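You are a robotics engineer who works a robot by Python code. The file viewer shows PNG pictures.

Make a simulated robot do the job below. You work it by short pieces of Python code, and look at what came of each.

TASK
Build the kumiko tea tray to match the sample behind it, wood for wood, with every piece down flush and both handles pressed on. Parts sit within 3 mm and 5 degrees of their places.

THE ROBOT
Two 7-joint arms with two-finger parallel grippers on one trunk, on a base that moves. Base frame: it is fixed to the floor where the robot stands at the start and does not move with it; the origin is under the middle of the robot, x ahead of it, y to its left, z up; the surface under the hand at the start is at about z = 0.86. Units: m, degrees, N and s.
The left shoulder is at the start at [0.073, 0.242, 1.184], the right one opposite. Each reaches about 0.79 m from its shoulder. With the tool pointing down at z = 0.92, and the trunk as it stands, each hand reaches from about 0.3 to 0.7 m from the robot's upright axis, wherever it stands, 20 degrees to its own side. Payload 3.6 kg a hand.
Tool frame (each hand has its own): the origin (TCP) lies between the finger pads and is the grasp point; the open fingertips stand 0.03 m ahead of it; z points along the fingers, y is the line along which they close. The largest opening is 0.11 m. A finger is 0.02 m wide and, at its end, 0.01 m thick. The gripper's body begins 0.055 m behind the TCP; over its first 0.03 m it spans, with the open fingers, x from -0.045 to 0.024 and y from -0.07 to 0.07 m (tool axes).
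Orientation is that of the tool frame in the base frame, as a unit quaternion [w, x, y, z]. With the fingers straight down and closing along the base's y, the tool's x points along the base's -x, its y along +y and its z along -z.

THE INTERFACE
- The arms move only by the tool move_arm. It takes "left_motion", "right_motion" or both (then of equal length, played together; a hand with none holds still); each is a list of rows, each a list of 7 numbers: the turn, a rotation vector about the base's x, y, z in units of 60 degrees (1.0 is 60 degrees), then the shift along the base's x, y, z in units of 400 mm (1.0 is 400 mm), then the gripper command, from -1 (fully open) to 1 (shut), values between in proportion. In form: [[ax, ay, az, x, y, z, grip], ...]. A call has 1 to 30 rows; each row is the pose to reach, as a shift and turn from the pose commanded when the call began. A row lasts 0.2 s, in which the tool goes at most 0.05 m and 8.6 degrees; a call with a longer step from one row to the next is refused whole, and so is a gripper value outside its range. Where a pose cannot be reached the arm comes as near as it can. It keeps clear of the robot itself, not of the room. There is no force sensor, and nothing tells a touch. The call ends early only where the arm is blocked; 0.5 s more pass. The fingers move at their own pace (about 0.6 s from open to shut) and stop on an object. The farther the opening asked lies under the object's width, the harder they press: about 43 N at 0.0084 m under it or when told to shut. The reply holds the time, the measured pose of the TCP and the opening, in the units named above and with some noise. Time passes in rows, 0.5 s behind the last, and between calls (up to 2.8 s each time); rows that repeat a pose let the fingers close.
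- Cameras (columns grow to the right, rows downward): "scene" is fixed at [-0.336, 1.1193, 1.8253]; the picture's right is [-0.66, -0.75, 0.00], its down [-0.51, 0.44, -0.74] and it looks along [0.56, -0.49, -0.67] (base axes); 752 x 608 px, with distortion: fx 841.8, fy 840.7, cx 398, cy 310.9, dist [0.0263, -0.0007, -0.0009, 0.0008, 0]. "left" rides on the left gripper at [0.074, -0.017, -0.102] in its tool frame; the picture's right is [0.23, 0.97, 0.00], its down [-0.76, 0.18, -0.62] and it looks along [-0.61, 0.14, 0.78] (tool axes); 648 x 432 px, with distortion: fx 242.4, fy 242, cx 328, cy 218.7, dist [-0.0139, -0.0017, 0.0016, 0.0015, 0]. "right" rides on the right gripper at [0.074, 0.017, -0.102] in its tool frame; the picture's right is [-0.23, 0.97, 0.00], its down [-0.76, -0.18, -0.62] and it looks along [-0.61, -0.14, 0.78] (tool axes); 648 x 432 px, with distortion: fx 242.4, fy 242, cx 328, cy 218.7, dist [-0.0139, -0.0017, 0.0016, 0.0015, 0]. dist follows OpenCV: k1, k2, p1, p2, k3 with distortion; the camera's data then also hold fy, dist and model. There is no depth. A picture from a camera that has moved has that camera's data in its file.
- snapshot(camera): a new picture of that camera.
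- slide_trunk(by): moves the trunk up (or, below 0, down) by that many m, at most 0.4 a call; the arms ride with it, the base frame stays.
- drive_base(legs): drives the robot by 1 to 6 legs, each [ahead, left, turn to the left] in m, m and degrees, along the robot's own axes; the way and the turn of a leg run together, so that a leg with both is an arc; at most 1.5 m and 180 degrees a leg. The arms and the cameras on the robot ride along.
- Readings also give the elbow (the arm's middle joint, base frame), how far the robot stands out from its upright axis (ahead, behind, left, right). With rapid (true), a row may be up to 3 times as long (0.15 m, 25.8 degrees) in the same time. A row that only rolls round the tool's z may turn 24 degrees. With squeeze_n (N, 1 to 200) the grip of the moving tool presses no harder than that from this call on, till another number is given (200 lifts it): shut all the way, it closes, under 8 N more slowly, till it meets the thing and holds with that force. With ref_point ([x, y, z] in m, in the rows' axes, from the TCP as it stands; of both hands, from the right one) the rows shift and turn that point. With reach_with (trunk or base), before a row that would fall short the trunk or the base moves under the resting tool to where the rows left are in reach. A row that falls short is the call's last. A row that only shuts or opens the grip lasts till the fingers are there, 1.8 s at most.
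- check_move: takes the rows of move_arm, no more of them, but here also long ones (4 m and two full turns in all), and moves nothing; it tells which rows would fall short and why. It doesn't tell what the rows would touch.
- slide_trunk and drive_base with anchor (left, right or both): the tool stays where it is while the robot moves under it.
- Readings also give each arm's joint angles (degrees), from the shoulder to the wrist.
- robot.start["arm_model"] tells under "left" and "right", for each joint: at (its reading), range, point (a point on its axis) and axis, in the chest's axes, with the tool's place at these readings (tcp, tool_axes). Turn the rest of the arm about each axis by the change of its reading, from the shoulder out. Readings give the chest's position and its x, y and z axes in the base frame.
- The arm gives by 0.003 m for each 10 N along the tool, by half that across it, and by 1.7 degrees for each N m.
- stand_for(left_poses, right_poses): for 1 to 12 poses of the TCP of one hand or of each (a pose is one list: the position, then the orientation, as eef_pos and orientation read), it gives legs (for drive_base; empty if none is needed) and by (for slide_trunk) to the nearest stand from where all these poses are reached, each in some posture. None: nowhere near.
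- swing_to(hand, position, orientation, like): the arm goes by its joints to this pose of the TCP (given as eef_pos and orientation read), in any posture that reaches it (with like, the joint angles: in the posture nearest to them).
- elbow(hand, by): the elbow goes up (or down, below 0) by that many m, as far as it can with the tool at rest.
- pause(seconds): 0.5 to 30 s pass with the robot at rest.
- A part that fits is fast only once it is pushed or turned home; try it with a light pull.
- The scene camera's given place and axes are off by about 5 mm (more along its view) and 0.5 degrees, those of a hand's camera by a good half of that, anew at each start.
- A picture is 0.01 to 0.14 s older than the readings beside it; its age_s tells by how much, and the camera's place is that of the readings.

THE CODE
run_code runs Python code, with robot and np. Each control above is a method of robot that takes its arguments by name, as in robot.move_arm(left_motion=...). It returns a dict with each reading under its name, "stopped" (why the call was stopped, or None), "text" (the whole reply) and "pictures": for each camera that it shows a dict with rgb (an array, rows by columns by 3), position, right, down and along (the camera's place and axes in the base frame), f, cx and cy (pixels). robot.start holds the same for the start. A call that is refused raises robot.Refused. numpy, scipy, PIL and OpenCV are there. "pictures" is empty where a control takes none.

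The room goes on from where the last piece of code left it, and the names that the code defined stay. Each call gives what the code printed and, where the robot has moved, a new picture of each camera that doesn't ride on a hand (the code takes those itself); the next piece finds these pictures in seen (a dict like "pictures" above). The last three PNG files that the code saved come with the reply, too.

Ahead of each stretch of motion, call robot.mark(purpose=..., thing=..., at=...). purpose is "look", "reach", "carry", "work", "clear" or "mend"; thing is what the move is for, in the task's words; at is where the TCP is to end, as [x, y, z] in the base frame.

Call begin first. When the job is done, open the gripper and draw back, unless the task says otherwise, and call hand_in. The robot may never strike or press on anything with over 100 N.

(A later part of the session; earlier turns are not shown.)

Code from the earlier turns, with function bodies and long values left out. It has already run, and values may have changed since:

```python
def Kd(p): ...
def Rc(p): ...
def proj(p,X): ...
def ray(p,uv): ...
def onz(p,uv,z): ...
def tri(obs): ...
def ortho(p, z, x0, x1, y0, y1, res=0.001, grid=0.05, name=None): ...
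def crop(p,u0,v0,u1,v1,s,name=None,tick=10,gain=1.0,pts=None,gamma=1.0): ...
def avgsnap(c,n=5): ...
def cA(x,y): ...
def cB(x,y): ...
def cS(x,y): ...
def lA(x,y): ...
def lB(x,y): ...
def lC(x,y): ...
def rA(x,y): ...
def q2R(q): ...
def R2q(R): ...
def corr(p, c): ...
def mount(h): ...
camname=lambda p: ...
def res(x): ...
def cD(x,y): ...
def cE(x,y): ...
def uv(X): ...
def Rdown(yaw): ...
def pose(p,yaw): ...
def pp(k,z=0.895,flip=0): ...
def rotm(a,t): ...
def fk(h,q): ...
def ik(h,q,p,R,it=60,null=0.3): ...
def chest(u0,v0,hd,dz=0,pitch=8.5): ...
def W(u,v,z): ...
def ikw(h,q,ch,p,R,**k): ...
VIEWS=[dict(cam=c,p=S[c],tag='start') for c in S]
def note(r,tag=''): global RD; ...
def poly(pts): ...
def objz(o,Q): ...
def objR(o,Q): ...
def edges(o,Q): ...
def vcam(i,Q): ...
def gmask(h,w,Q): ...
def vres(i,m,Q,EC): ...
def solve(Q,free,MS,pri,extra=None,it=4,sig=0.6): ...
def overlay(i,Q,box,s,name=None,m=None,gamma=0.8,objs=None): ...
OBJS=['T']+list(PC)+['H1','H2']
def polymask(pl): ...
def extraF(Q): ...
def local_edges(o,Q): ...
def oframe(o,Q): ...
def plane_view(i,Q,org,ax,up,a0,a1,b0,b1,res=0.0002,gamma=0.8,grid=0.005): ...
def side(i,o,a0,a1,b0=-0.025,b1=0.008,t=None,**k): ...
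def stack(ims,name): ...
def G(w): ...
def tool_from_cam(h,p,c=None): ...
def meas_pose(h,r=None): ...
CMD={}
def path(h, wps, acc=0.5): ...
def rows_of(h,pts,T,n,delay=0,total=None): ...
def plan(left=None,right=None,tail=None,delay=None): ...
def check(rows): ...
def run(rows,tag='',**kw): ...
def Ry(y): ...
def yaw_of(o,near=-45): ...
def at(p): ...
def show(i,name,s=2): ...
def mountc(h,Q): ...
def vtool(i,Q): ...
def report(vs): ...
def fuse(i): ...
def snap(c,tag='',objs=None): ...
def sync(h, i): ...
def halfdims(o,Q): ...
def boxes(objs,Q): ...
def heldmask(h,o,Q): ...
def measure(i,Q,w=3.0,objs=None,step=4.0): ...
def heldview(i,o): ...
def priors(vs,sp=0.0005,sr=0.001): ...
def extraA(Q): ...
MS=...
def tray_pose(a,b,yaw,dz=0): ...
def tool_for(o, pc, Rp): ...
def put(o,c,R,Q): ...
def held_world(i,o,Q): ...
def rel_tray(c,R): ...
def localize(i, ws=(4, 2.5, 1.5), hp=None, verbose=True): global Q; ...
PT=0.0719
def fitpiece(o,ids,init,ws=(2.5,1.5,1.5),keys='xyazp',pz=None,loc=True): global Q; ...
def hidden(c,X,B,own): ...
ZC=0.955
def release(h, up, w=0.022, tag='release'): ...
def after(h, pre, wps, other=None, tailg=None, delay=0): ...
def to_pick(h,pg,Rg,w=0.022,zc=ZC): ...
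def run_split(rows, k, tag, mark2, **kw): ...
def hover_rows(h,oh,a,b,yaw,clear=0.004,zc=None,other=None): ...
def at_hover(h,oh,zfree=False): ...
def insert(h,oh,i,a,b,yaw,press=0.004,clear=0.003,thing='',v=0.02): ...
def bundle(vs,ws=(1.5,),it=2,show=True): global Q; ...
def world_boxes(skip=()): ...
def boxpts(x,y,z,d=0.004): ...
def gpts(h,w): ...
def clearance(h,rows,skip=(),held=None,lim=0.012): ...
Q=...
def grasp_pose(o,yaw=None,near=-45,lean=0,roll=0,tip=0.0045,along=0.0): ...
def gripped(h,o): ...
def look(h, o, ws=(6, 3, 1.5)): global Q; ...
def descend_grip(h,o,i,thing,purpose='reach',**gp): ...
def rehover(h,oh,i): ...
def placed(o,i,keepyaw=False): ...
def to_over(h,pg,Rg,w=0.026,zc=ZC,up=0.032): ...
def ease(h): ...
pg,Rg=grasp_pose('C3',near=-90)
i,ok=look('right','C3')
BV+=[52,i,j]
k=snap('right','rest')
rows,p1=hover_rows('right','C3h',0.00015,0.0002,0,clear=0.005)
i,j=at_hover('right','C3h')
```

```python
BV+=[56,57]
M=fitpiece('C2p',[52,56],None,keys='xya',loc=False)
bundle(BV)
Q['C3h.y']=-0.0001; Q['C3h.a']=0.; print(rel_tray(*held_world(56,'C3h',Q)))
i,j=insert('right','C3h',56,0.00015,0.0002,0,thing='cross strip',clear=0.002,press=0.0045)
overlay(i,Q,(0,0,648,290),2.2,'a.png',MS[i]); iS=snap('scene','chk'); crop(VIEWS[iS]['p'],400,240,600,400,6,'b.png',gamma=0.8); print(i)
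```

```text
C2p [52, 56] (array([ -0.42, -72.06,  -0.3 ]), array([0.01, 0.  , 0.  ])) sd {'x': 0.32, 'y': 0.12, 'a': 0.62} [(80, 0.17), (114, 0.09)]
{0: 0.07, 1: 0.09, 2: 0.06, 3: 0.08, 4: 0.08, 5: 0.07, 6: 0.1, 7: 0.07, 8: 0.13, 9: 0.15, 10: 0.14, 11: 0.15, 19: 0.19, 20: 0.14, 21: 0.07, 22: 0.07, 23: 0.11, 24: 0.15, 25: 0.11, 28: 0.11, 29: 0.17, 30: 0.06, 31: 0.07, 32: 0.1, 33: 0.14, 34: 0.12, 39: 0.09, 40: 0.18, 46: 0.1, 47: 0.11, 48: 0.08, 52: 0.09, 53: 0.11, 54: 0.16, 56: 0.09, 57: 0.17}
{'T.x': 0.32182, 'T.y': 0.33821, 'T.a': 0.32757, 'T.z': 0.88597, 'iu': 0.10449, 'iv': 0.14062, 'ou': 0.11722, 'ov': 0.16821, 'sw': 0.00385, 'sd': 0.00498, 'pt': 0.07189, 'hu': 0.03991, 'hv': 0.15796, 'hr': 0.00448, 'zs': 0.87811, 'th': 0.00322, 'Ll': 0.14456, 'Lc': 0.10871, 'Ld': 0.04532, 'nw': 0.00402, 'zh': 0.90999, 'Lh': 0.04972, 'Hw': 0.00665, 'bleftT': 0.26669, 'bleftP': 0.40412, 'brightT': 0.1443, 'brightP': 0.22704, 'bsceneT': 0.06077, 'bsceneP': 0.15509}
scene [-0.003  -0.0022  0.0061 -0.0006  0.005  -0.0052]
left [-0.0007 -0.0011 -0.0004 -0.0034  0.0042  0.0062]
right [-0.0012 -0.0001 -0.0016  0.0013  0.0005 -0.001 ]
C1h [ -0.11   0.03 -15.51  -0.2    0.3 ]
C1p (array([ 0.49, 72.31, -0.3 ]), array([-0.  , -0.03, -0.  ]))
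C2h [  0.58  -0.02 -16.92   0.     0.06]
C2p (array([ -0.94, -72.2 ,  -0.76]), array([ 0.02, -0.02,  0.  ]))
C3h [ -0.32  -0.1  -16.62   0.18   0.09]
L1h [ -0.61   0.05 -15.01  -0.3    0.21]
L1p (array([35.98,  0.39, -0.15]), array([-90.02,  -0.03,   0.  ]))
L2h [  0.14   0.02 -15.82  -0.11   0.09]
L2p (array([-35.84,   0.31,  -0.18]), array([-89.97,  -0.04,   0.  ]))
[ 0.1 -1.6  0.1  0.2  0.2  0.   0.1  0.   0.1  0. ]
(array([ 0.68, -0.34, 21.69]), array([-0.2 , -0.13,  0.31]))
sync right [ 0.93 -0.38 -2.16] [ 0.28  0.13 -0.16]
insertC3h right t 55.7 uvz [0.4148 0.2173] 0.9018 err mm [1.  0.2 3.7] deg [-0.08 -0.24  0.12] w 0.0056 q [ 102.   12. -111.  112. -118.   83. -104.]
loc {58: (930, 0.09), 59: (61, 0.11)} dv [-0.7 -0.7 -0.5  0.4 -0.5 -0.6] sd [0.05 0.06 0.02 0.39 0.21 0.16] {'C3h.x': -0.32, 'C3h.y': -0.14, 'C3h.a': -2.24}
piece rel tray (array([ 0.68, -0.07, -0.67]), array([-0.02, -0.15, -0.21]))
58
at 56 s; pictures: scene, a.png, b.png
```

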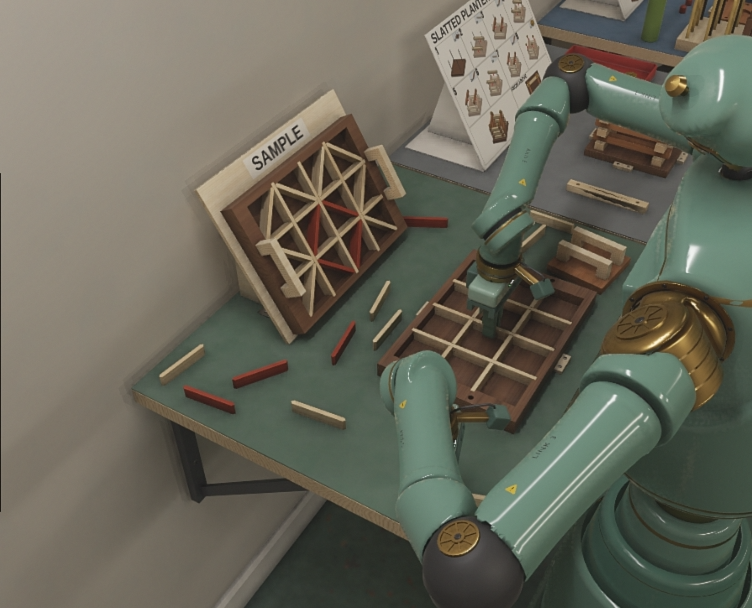

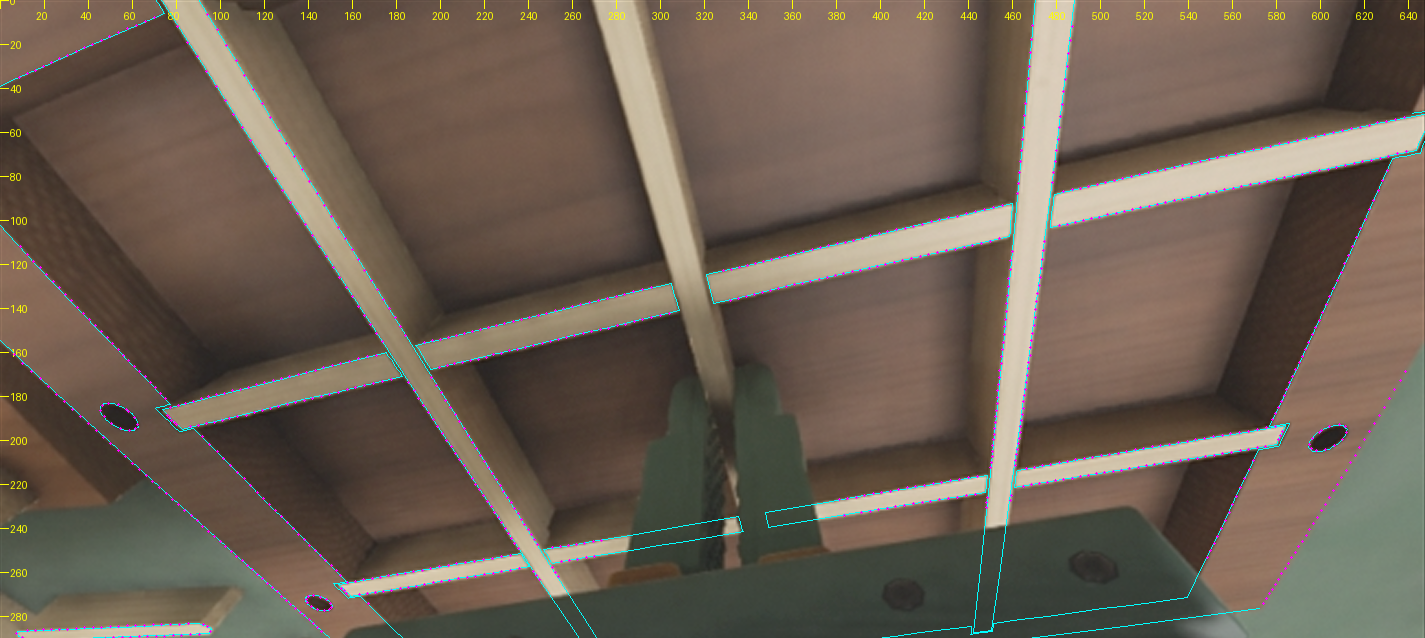

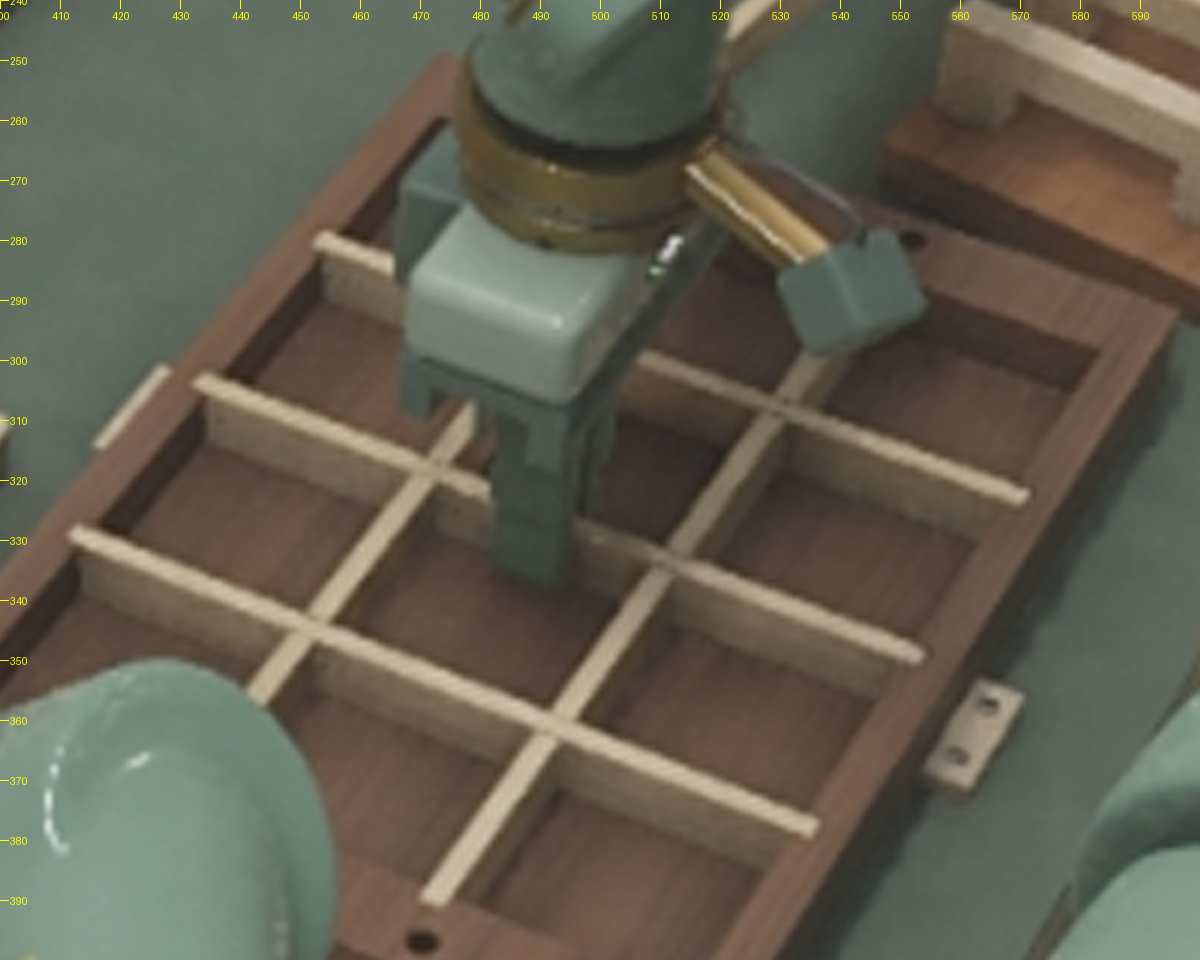

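```python
placed('C3',58)
def cell(row,col):
    t,R=oframe('T',Q); hw=0.0033
    a0=(1-row)*PT; b0=(1.5-col)*PT
    def ua(o): c,Rp=oframe(o,Q); c=R.T@(c-t); d=R.T@Rp[:,0]; return c[0]+d[0]/d[1]*(b0-c[1])
    def vb(o): c,Rp=oframe(o,Q); c=R.T@(c-t); d=R.T@Rp[:,0]; return c[1]+d[1]/d[0]*(a0-c[0])
    us=[Q['iu']+hw,ua('L1p'),ua('L2p'),-Q['iu']-hw]; vs_=[Q['iv']+hw,vb('C1p'),vb('C3p'),vb('C2p'),-Q['iv']-hw]
    return (us[row]+us[row+1])/2,(vs_[col]+vs_[col+1])/2
def cyaw(row,col): return -45 if (row+col)%2==0 else -135
def carry_wps(h,oh,a,b,yaw,clear=0.005,zc=None):
    p1,R1=tool_for(oh,*tray_pose(a,b,yaw,0.018+clear)); p0=CMD[h]['p']; zc=zc or ZC+0.003
    return [dict(p=np.r_[p0[:2],zc],r=0.03,v=0.15),dict(p=np.r_[p1[:2],zc],R=R1,r=0.018),dict(p=p1,v=0.06)],p1
print([[np.round(np.array(cell(r_,c_))*1000,2) for c_ in range(4)] for r_ in range(3)])
localize(44,ws=(1.5,),hp={'Wkh.x':(Q['Wkh.x'],0.002)}); sync('left',44)
wl,p1=carry_wps('left','Wkh',*cell(2,0),cyaw(2,0))
pg,Rg=grasp_pose('Wf',near=-90)
rows=after('right',release('right',0.004),to_over('right',pg,Rg),other={'left':wl}); check(rows); clearance('right',rows,('C3p',)); clearance('left',rows,held='Wkh')
def handgap(rows):
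    P_=[CMD[h]['p']+rows[h][:,3:6]*0.4 for h in('left','right')]; print('hand gap',np.round(np.linalg.norm(P_[0]-P_[1],axis=1).min(),3))
handgap(rows)
```

```text
[[array([ 71.9 , 108.12]), array([71.89, 36.11]), array([ 71.88, -36.13]), array([  71.87, -108.05])], [array([  0.05, 108.12]), array([ 0.06, 36.12]), array([  0.07, -36.14]), array([   0.08, -108.06])], [array([-71.85, 108.12]), array([-71.83,  36.13]), array([-71.81, -36.14]), array([ -71.79, -108.08])]]
loc {44: (27, 0.06), 45: (31, 0.28)} dv [-0.  -0.  -0.   0.2  0.2 -0.1] sd [0.82 1.   0.61 1.12 1.11 1.15] {'Wkh.x': -4.75}
sync left [ 1.3  -0.06  0.34] [ 0.01 -0.11  0.04]
check: 18 rows; every row is in reach
clear right {'table': 8.0, 'floor': 0.1}
clear left {'table': -0.2, 'rim': 5.0, 'L2p': 5.5, 'C1p': 5.6}
hand gap 0.307
at 56 s; pictures: scene
```

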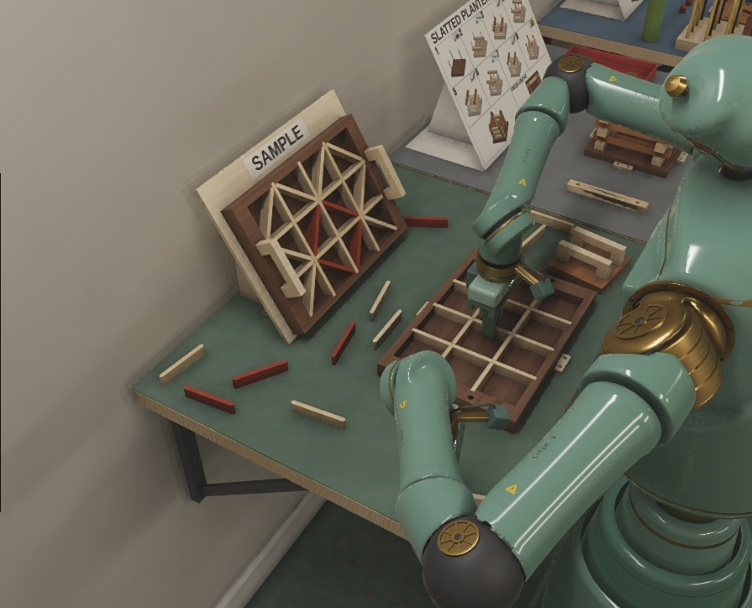

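```python
def swap(rows,h,thing_done,thing_next,p1,tag):
    robot.mark(purpose='clear',thing=thing_done,at=at(np.r_[CMD[h]['p'][:2],ZC]))
    r=run({h:rows[h][:2]},tag+'/rel')
    if r['stopped']: return r
    b={k:v[2:].copy() for k,v in rows.items()}; b[h][:,3:6]-=rows[h][1,3:6]
    robot.mark(purpose='carry' if len(rows)>1 else 'reach',thing=thing_next,at=at(p1)); return run(b,tag)
r=swap(rows,'right','cross strip','light diagonal',p1,'carryWk')
iR,ok=look('right','Wf'); i,j=at_hover('left','Wkh'); print(iR,ok,i,j,np.array(cell(2,0))*1000)
overlay(i,Q,(0,0,648,300),2,'a.png',MS[i]); overlay(j,Q,(290,70,400,190),8,'b.png',MS[j]); overlay(iR,Q,(0,0,648,300),2,'c.png',MS[iR])
```

```text
carryWk/rel right t 56.4 uvz [0.4145 0.2174] 0.9033 err mm [0.7 0.2 1.2] deg [-0.1  -0.13  0.12] w 0.0214 q [ 102.   12. -111.  112. -118.   83. -104.]
carryWk left t 60.1 uvz [0.3503 0.3191] 0.9242 err mm [ 2.   1.3 -1.8] deg [ 0.07 -0.06  0.11] w 0.0059 q [  77.   24.  -84.  124.  135. -136.  107.]
carryWk right t 60.1 uvz [ 0.4575 -0.0498] 0.9282 err mm [-1.8  1.7  1.6] deg [-0.35  0.29  0.14] w 0.0257 q [ 103.   62. -108.  121. -123.   92.  -50.]
loc {61: (346, 0.12)} dv [ 0.  -0.8  0.6 -0.6 -0.1  0.5] sd [0.14 0.15 0.08 0.79 0.64 0.53] {}
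Wf moved mm [-0.12  0.09] deg 0.07 n 65 res 0.15
loc {62: (442, 0.14), 63: (30, 0.3)} dv [ 0.1 -0.8  0.3 -0.1  0.3 -0.5] sd [0.08 0.15 0.07 0.66 0.28 0.26] {'Wkh.x': -4.68, 'Wkh.y': 0.06, 'Wkh.a': 0.03}
piece rel tray (array([-69.51, 109.11,  20.81]), array([-44.93,  -0.04,   0.04]))
61 True 62 63 [-71.8485 108.12  ]
at 60 s; pictures: scene, a.png, b.png, c.png
```

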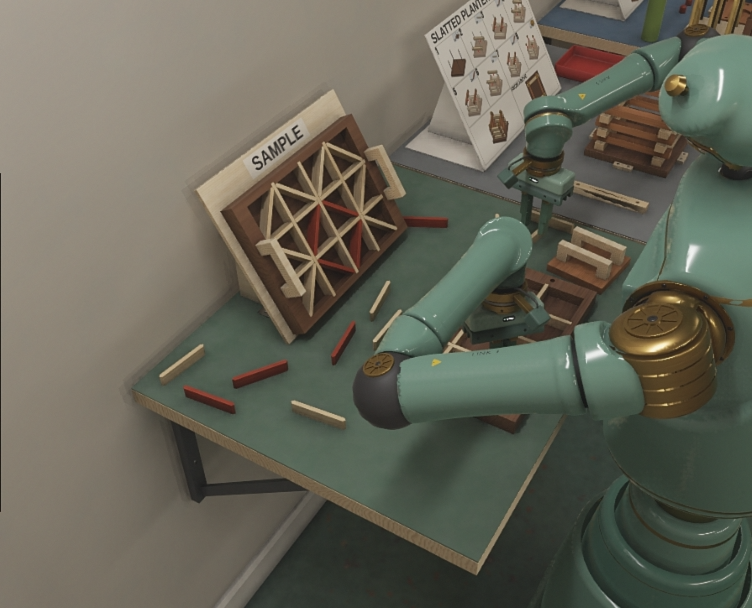

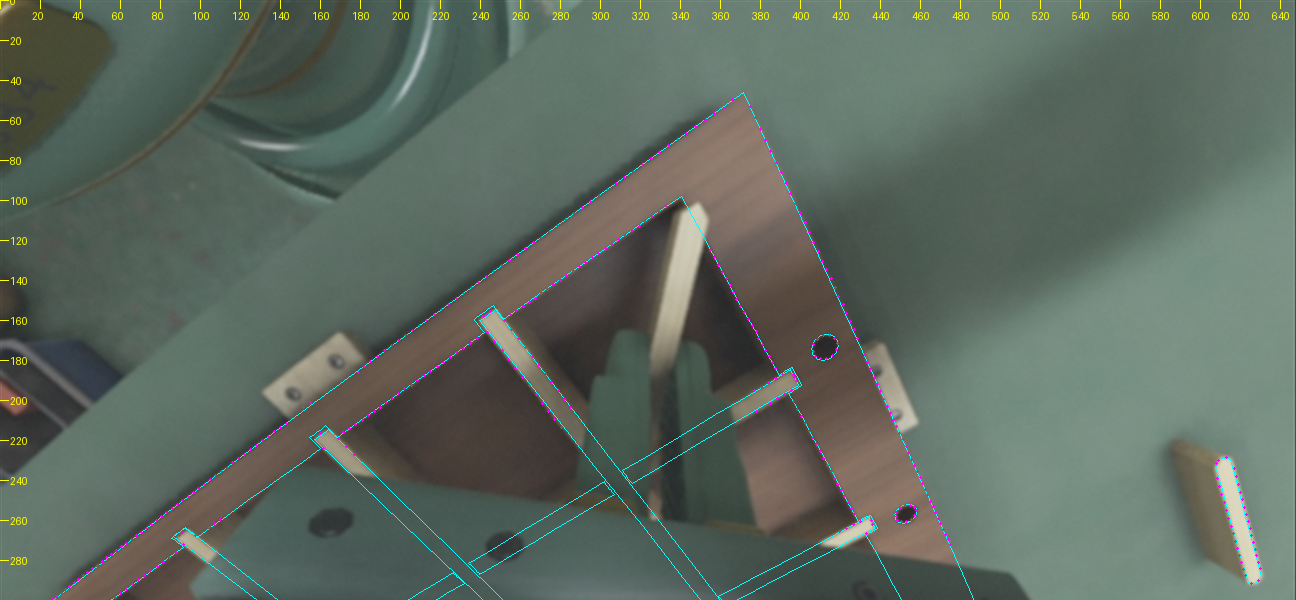

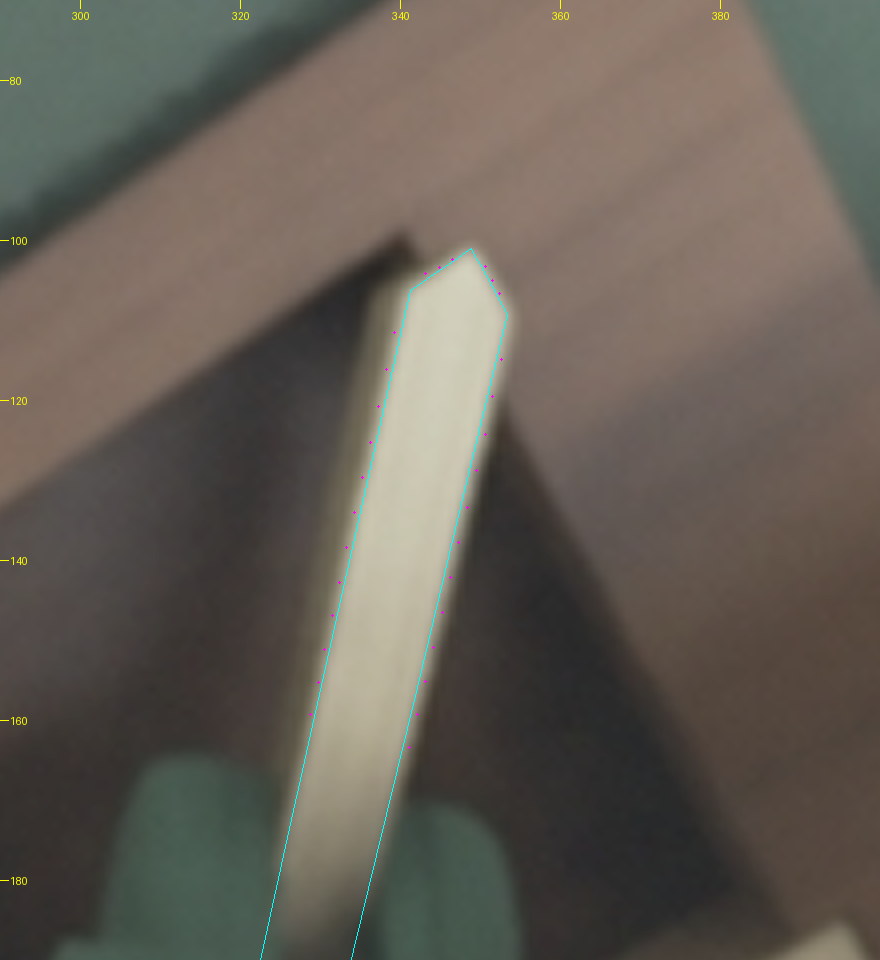

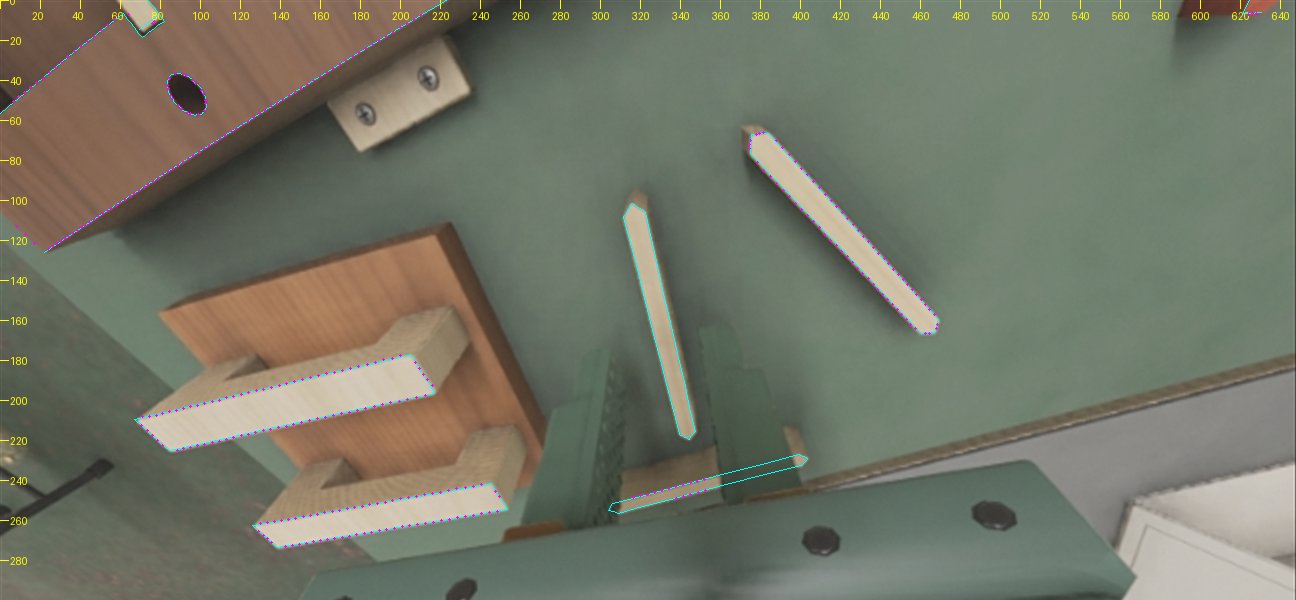

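```python
def in_wps(h,oh,a,b,yaw,zend,znow,v=0.02):
    pa,Ra=tool_for(oh,*tray_pose(a,b,yaw,max(0.0198,znow-0.001))); pb,Rb=tool_for(oh,*tray_pose(a,b,yaw,zend))
    return [dict(p=pa,R=Ra,v=0.012,r=0.0004),dict(p=pb,v=v)],pb
def grip_wps(h,o,**gp):
    pg,Rg=grasp_pose(o,**gp); p0=CMD[h]['p']
    return [dict(p=np.r_[pg[:2],p0[2]-0.012],R=Rg,v=0.06,r=0.004),dict(p=pg,v=0.07)],pg
def seen_in(h,oh,tag='in'):
    i=snap(h,tag+oh); j=heldview(i,oh)
    localize(i,ws=(5,2.5,1.5),hp={oh+'.x':(Q[oh+'.x'],0.001),oh+'.y':(Q[oh+'.y'],0.0003),oh+'.a':(0,0.002)})
    cw,Rw=held_world(i,oh,Q); print('piece rel tray',rel_tray(cw,Rw)); return i,j
def znow(i,oh): return held_world(i,oh,Q)[0][2]-Q['T.z']
sync('left',62); sync('right',61)
wl,pb=in_wps('left','Wkh',*cell(2,0),-45,0.013,znow(62,'Wkh')); wr,pg=grip_wps('right','Wf',near=-90)
rows=plan(left=wl,right=wr,tail={'right':1.0}); clearance('right',rows,('Wf',),lim=0.008)
robot.mark(purpose='work',thing='light diagonal',at=at(pb)); r=run(rows,'enterWk')
i,j=seen_in('left','Wkh'); iR,jR=gripped('right','Wf'); print(i,iR)
crop(VIEWS[i]['p'],290,70,400,190,8,'b.png',gamma=0.8); overlay(jR,Q,(260,70,370,190),8,'c.png',MS[jR])
```

```text
sync left [ 1.81  1.68 -2.16] [ 0.02 -0.05  0.07]
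sync right [-1.13  1.42  0.56] [-0.38  0.32  0.17]
clear right {'table': 4.5}
enterWk left t 61.5 uvz [0.3485 0.3175] 0.9157 err mm [ 0.9 -0.8 -0.3] deg [-0.01 -0.14 -0.36] w 0.0059 q [  76.   24.  -85.  125.  134. -136.  107.]
enterWk right t 61.5 uvz [ 0.4579 -0.0536] 0.8934 err mm [-0.2 -1.8 -1.2] deg [ 0.34 -0.13  0.07] w 0.0059 q [  98.   62. -109.  119. -126.   87.  -48.]
loc {64: (427, 0.13), 65: (30, 0.34)} dv [ 0.1 -0.3 -0.9  0.1  0.   0.1] sd [0.08 0.16 0.08 0.72 0.29 0.26] {'Wkh.x': -4.69, 'Wkh.y': 0.07, 'Wkh.a': 0.09}
piece rel tray (array([-72.39, 108.04,  13.8 ]), array([-45.48,  -0.11,   0.09]))
loc {66: (260, 0.16), 67: (23, 0.2)} dv [ 0.3 -0.8  0.1  0.2 -0.2  1.6] sd [0.13 0.12 0.08 0.85 0.67 0.5 ] {'Wfh.x': -0.82, 'Wfh.y': 0.0, 'Wfh.a': 0.36}
as it lay, in hand (mm) [ -0.76  -0.72 -14.41] pitch -0.31
64 66
at 62 s; pictures: scene, b.png, c.png
```

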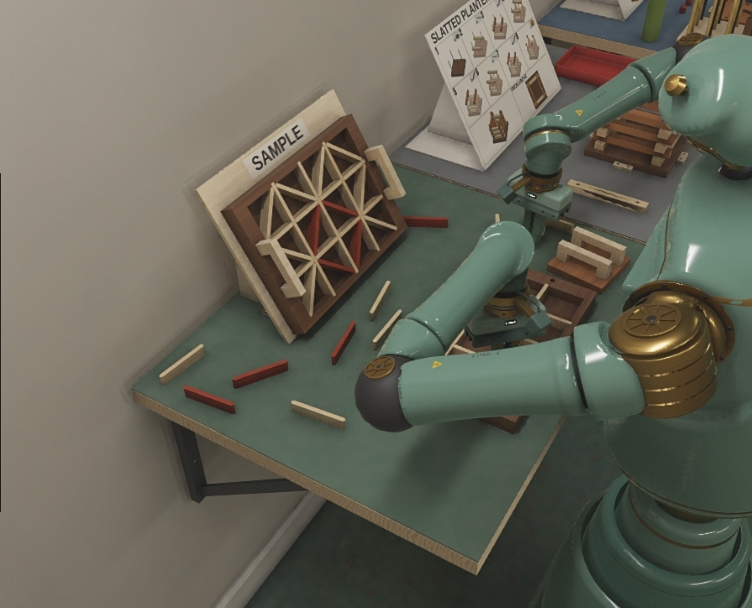

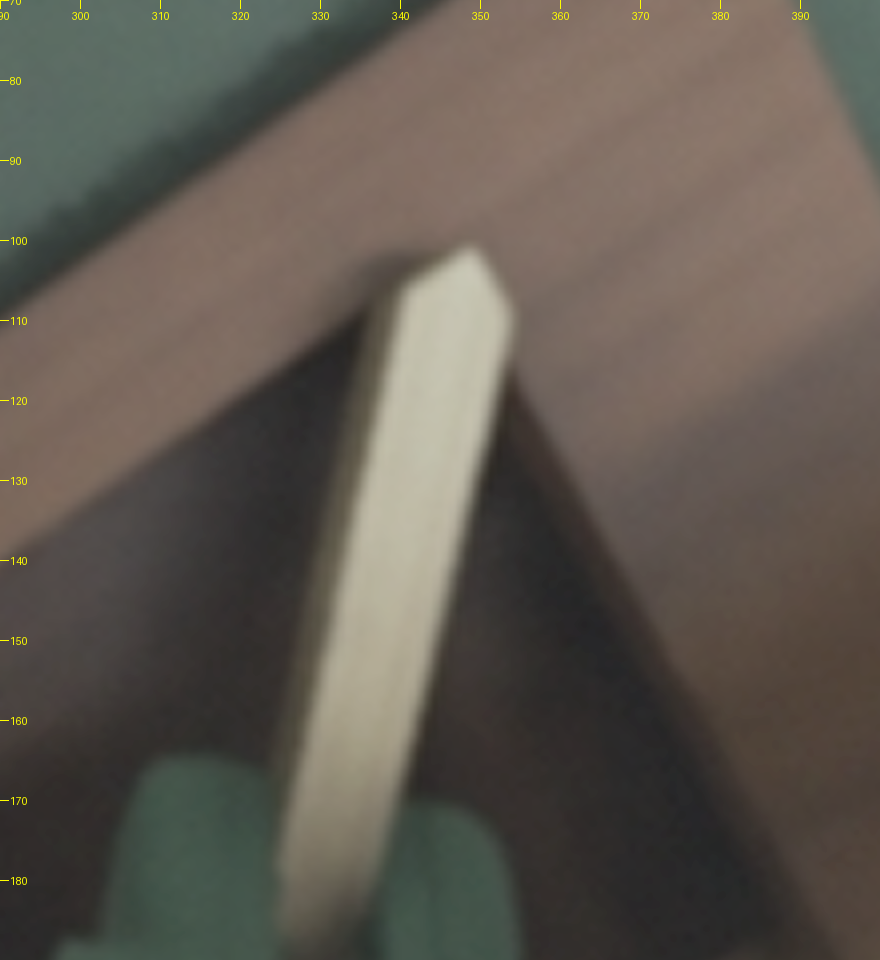

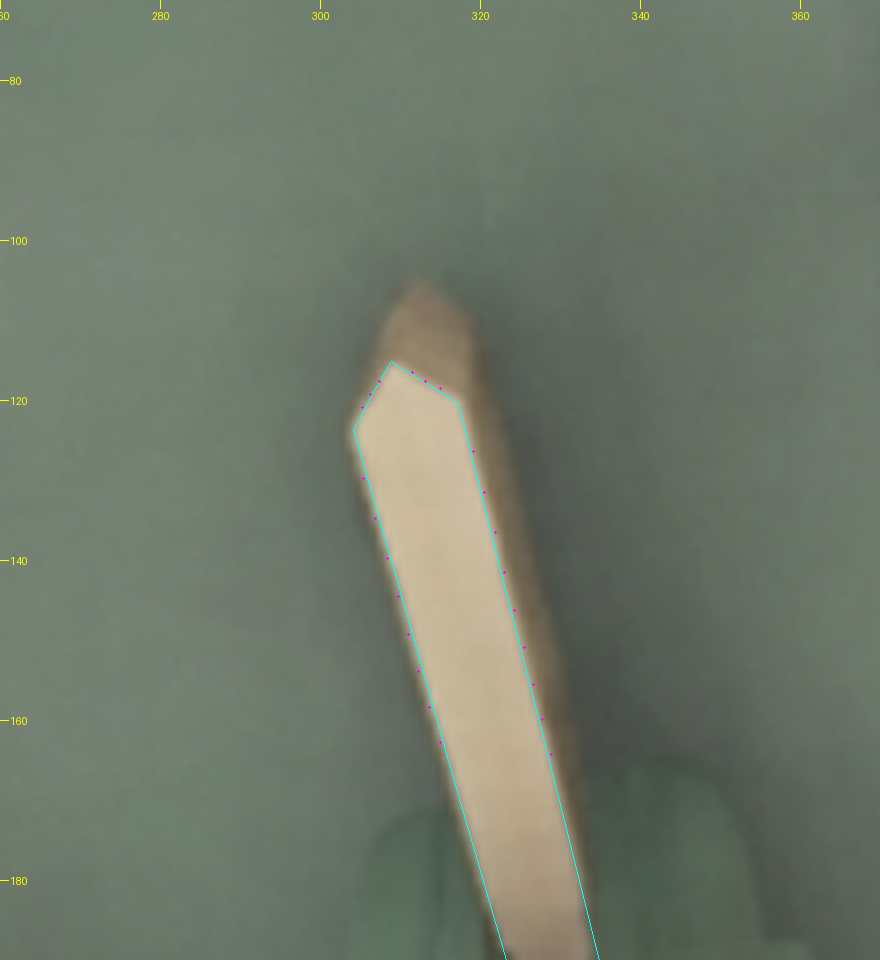

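```python
sync('left',64)
pb,Rb=tool_for('Wkh',*tray_pose(*cell(2,0),-45,-0.004))
pa,Ra=tool_for('Wkh',*tray_pose(*cell(2,0),-45,0.011))
rows=plan(left=[dict(p=pa,R=Ra,v=0.025,r=0.001),dict(p=pb,v=0.025)])
robot.mark(purpose='work',thing='light diagonal',at=at(pb)); r=run(rows,'pressWk')
i,j=seen_in('left','Wkh'); print(i)
overlay(i,Q,(100,20,500,280),3,'a.png'); 
```

```text
sync left [-0.56 -0.34  0.81] [ 0.03 -0.14 -0.48]
pressWk left t 62.6 uvz [0.3473 0.3197] 0.9027 err mm [-0.9  1.   3.7] deg [ 0.07 -0.06  0.11] w 0.0059 q [  73.   24.  -85.  123.  130. -136.  105.]
loc {68: (369, 0.13), 69: (30, 0.35)} dv [-0.1  0.8  0.7 -0.6 -1.5 -0.5] sd [0.09 0.15 0.09 0.76 0.4  0.28] {'Wkh.x': -4.48, 'Wkh.y': 0.12, 'Wkh.a': -0.03}
piece rel tray (array([-71.93, 108.19,  -1.31]), array([-44.96,  -0.01,  -0.02]))
68
at 63 s; pictures: scene, a.png
```

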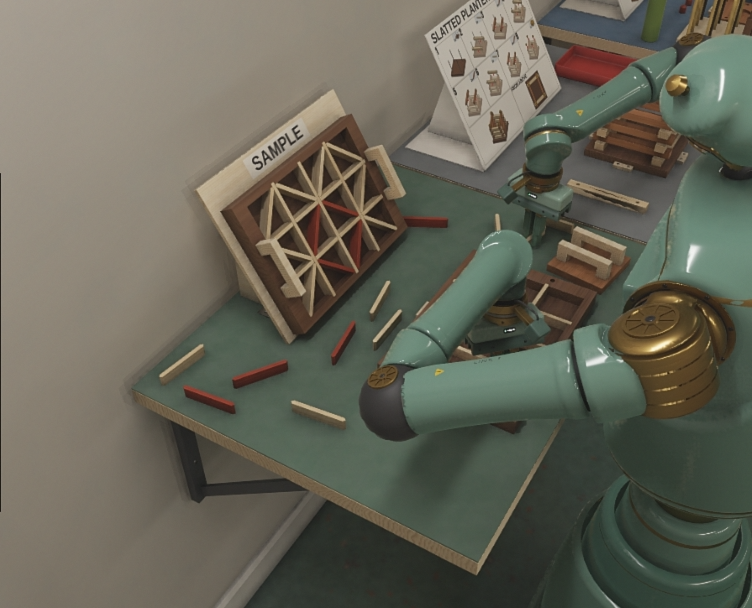

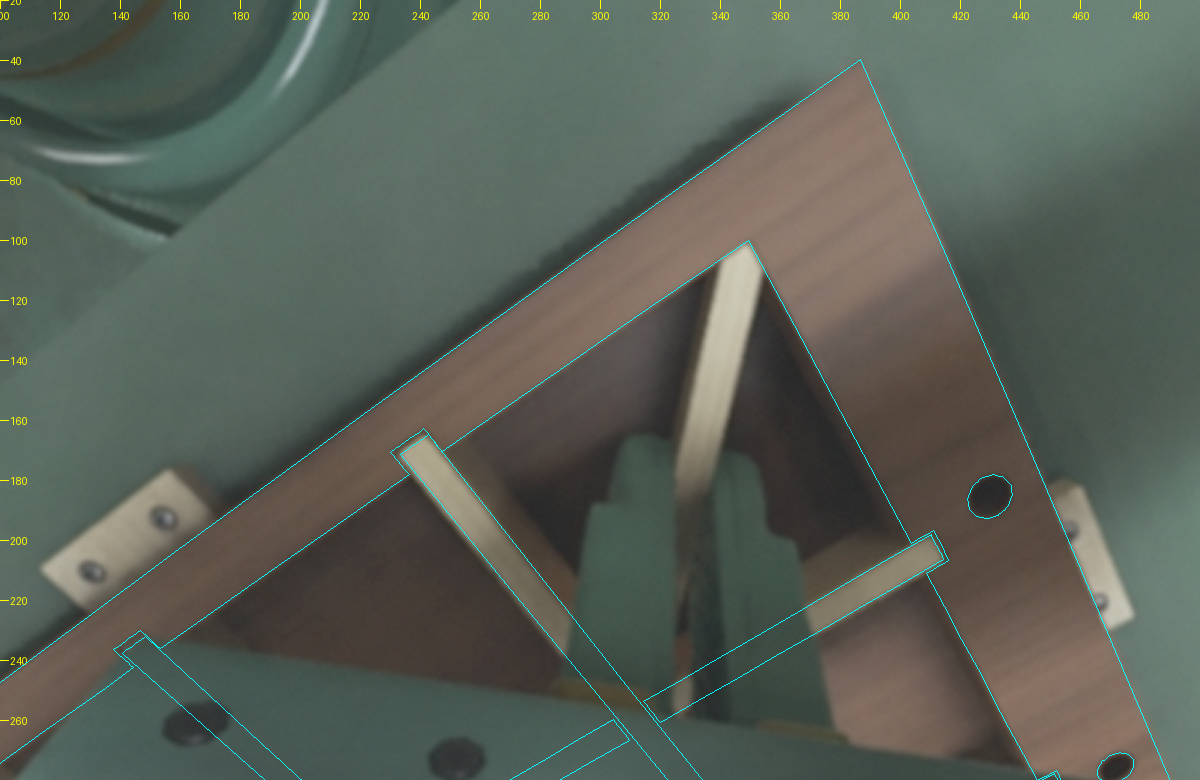

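```python
CELL={}
def transit(ha,done,i_done,nxt,gp,hb=None,oh=None,rc=None,i_grip=None,w=0.026,names=('light diagonal','light diagonal'),go=True,delay=None,zc=ZC):
    # ha lets go of 'done' and goes above nxt; hb carries oh above its cell
    if done+'p' not in OBJS: placed(done,i_done)
    other={}; pg,Rg=grasp_pose(nxt,**gp); p1=pg
    if hb:
        sync(hb,i_grip); other[hb],p1=carry_wps(hb,oh,*cell(*rc),cyaw(*rc)); CELL[oh]=rc
    rows=after(ha,release(ha,max(0.0,min(0.005,held_world(i_done,done+'h',Q)[0][2]*0+vtool(i_done,Q)[0][2]-CMD[ha]['p'][2]))),to_over(ha,pg,Rg,w=w,zc=zc),other=other,delay=delay)
    r=check(rows); bad='every row is in reach' not in r['text']
    cl=clearance(ha,rows,(done+'p',)); bad|=any(v<0.003 for k,v in cl.items() if k not in('floor','table'))
    if hb:
        cl=clearance(hb,rows,held=oh); bad|=any(v<0.003 for k,v in cl.items() if k not in('floor','table')); handgap(rows)
    if bad or not go: print('NOT RUN'); return None
    r=swap(rows,ha,*names,p1,'carry'+str(oh))
    ia,ok=look(ha,nxt); out=dict(ia=ia,ok=ok)
    if hb:
        ib,jb=at_hover(hb,oh); out.update(ib=ib); print('target',np.round(np.array(cell(*rc))*1000,2))
        stack([overlay(ia,Q,(60,0,600,280),2,None),overlay(ib,Q,(60,0,600,280),2,None,MS[ib]),overlay(jb,Q,(260,85,400,145),7,None,MS[jb])],'a.png')
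    else: overlay(ia,Q,(0,0,648,300),2,'a.png')
    print(out); return out
T1=transit('left','Wk',68,'Wb',dict(near=0),'right','Wfh',(2,3),66)
```

```text
sync right [ 0.79 -0.71 -2.09] [ 0.35 -0.19  0.1 ]
check: 13 rows; every row is in reach
clear left {'table': 7.4, 'floor': -0.5, 'L2p': 7.0, 'C1p': 6.8}
clear right {'table': -0.0, 'rim': 5.0, 'L2p': 5.4, 'C2p': 6.1}
hand gap 0.366
carryWfh/rel left t 63.3 uvz [0.3472 0.3198] 0.9015 err mm [-1.1  1.  -0.3] deg [-0.02  0.08  0.13] w 0.0216 q [  73.   24.  -85.  123.  130. -136.  105.]
carryWfh left t 66.0 uvz [0.5594 0.5087] 0.9249 err mm [-0.1  1.4 -1.7] deg [-0.16  0.2   0.24] w 0.0257 q [  68.   46.  -60.   95.  113. -123.   91.]
carryWfh right t 66.0 uvz [0.3401 0.1091] 0.9262 err mm [-1.   0.4  2.8] deg [ 0.07  0.22 -0.25] w 0.0059 q [  91.   37. -100.  140. -137.  103.   27.]
loc {70: (116, 0.13)} dv [ 0.1  0.1 -0.  -0.1  0.  -0.3] sd [0.24 0.27 0.28 1.14 1.04 0.98] {}
Wb moved mm [ 0.17 -0.25] deg -0.13 n 54 res 0.12
loc {71: (610, 0.12), 72: (22, 0.24)} dv [ 1.3 -0.7  0.1 -0.9 -0.5  1.7] sd [0.08 0.1  0.06 0.71 0.41 0.25] {'Wfh.x': -0.97, 'Wfh.y': -0.02, 'Wfh.a': 0.85}
piece rel tray (array([ -71.33, -108.24,   25.04]), array([-135.16,   -0.09,   -0.18]))
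target [ -71.79 -108.08]
{'ia': 70, 'ok': True, 'ib': 71}
at 66 s; pictures: scene, a.png
```

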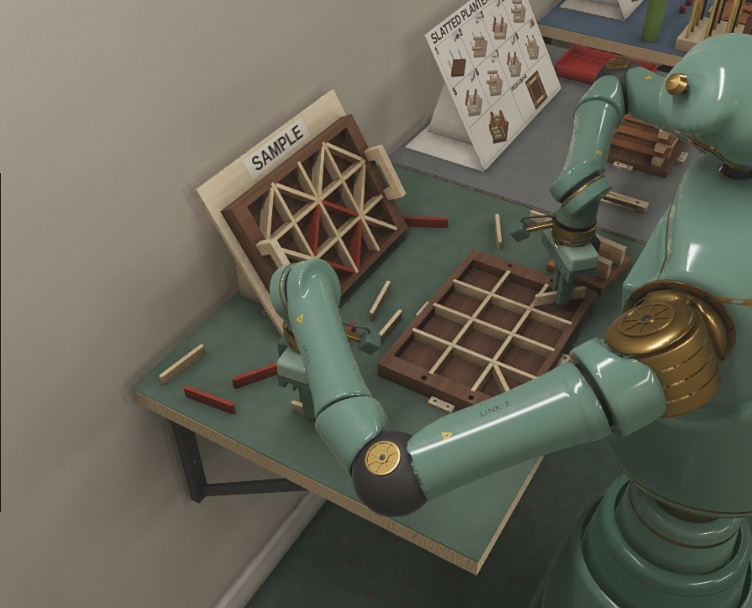

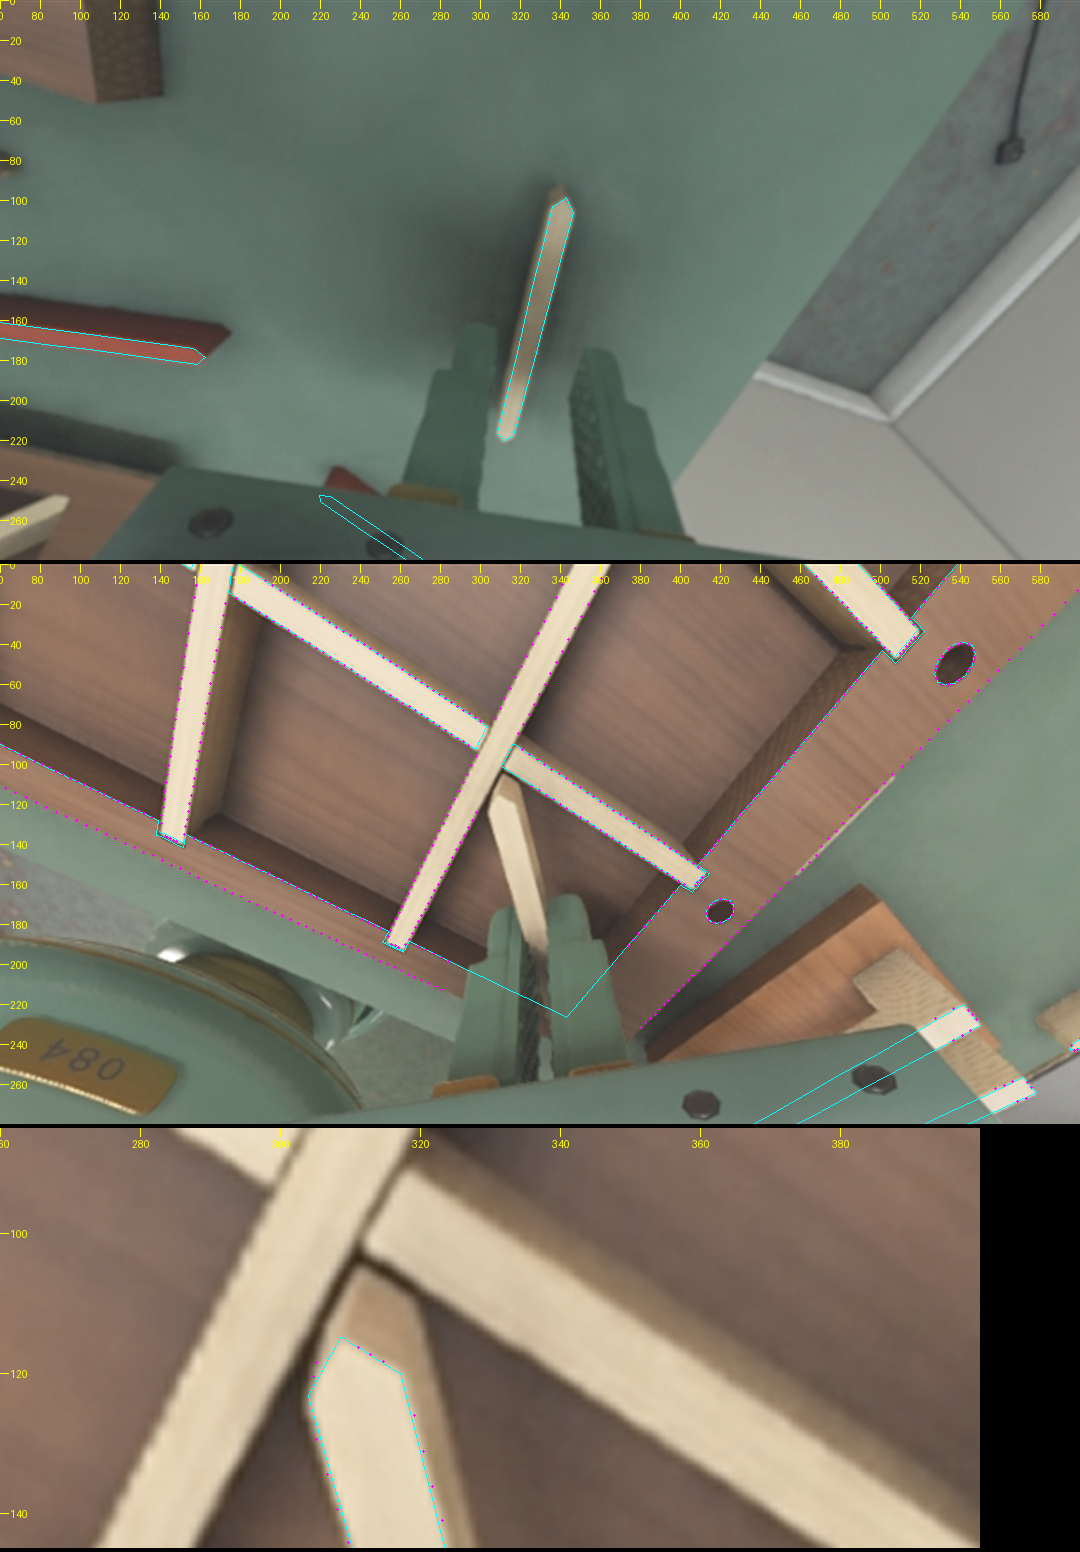

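```python
def work(hb,oh,ib,ha=None,nxt=None,ia=None,gp=None,thing='light diagonal',press=0.004,v=0.025):
    sync(hb,ib); rc=CELL[oh]
    w={}; w[hb],pb=in_wps(hb,oh,*cell(*rc),cyaw(*rc),-press,znow(ib,oh),v=v)
    if ha:
        sync(ha,ia); w[ha],pg=grip_wps(ha,nxt,**gp)
    rows=plan(**w)
    if ha:
        # the gripping hand shuts as soon as it is down
        v_=rows[ha]; k=int(np.argmax(np.all(np.abs(v_[:,:6]-v_[-1,:6])<1e-9,axis=1)))+2
        if k>=len(v_): rows={h:np.vstack([x,x[-1]]) for h,x in rows.items()}; k=len(v_)
        rows[ha][k:,6]=1.0; clearance(ha,rows,(nxt,),lim=0.008)
    robot.mark(purpose='work',thing=thing,at=at(pb)); r=run(rows,'insert'+oh)
    i,j=seen_in(hb,oh); out=dict(ib=i); ims=[overlay(i,Q,(100,20,560,260),2.3,None)]
    if ha:
        ia,ja=gripped(ha,nxt); out['ia']=ia; ims.append(overlay(ja,Q,(260,85,400,165),7,None,MS[ja]))
    stack(ims,'a.png'); print(out); return out
Q['Wfh.x']=-0.00085; Q['Wfh.y']=0; Q['Wfh.a']=0
K1=work('right','Wfh',71,'left','Wb',70,dict(near=0))
```

```text
sync right [ 0.48 -0.15  2.04] [-0.    0.2  -0.19]
sync left [-0.26  1.59 -1.74] [-0.21  0.24  0.23]
clear left {'table': 4.5}
insertWfh left t 67.7 uvz [0.5592 0.5062] 0.8942 err mm [ 0.5 -1.  -0.4] deg [ 0.25 -0.06 -0.1 ] w 0.0057 q [  63.   45.  -58.   94.  107. -120.   88.]
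insertWfh right t 67.7 uvz [0.3401 0.1083] 0.9004 err mm [-0.8 -0.3  4. ] deg [ 0.04  0.06 -0.17] w 0.0059 q [  88.   37. -103.  138. -141.  101.   28.]
loc {73: (586, 0.13), 74: (22, 0.22)} dv [ 0.4 -0.5  0.1 -0.7 -1.3  0.2] sd [0.07 0.08 0.04 0.64 0.38 0.25] {'Wfh.x': -0.55, 'Wfh.y': 0.0, 'Wfh.a': 0.08}
piece rel tray (array([ -71.91, -108.08,   -0.35]), array([-135.17,   -0.03,   -0.1 ]))
loc {75: (83, 0.15), 76: (23, 0.19)} dv [ 0.4 -0.1 -0.  -0.  -0.  -0.2] sd [0.34 0.24 0.35 1.13 1.15 1.03] {'Wbh.x': -0.34, 'Wbh.y': -0.02, 'Wbh.a': -0.19}
as it lay, in hand (mm) [  0.19   0.46 -16.31] pitch 0.18
{'ib': 73, 'ia': 75}
at 68 s; pictures: scene, a.png
```

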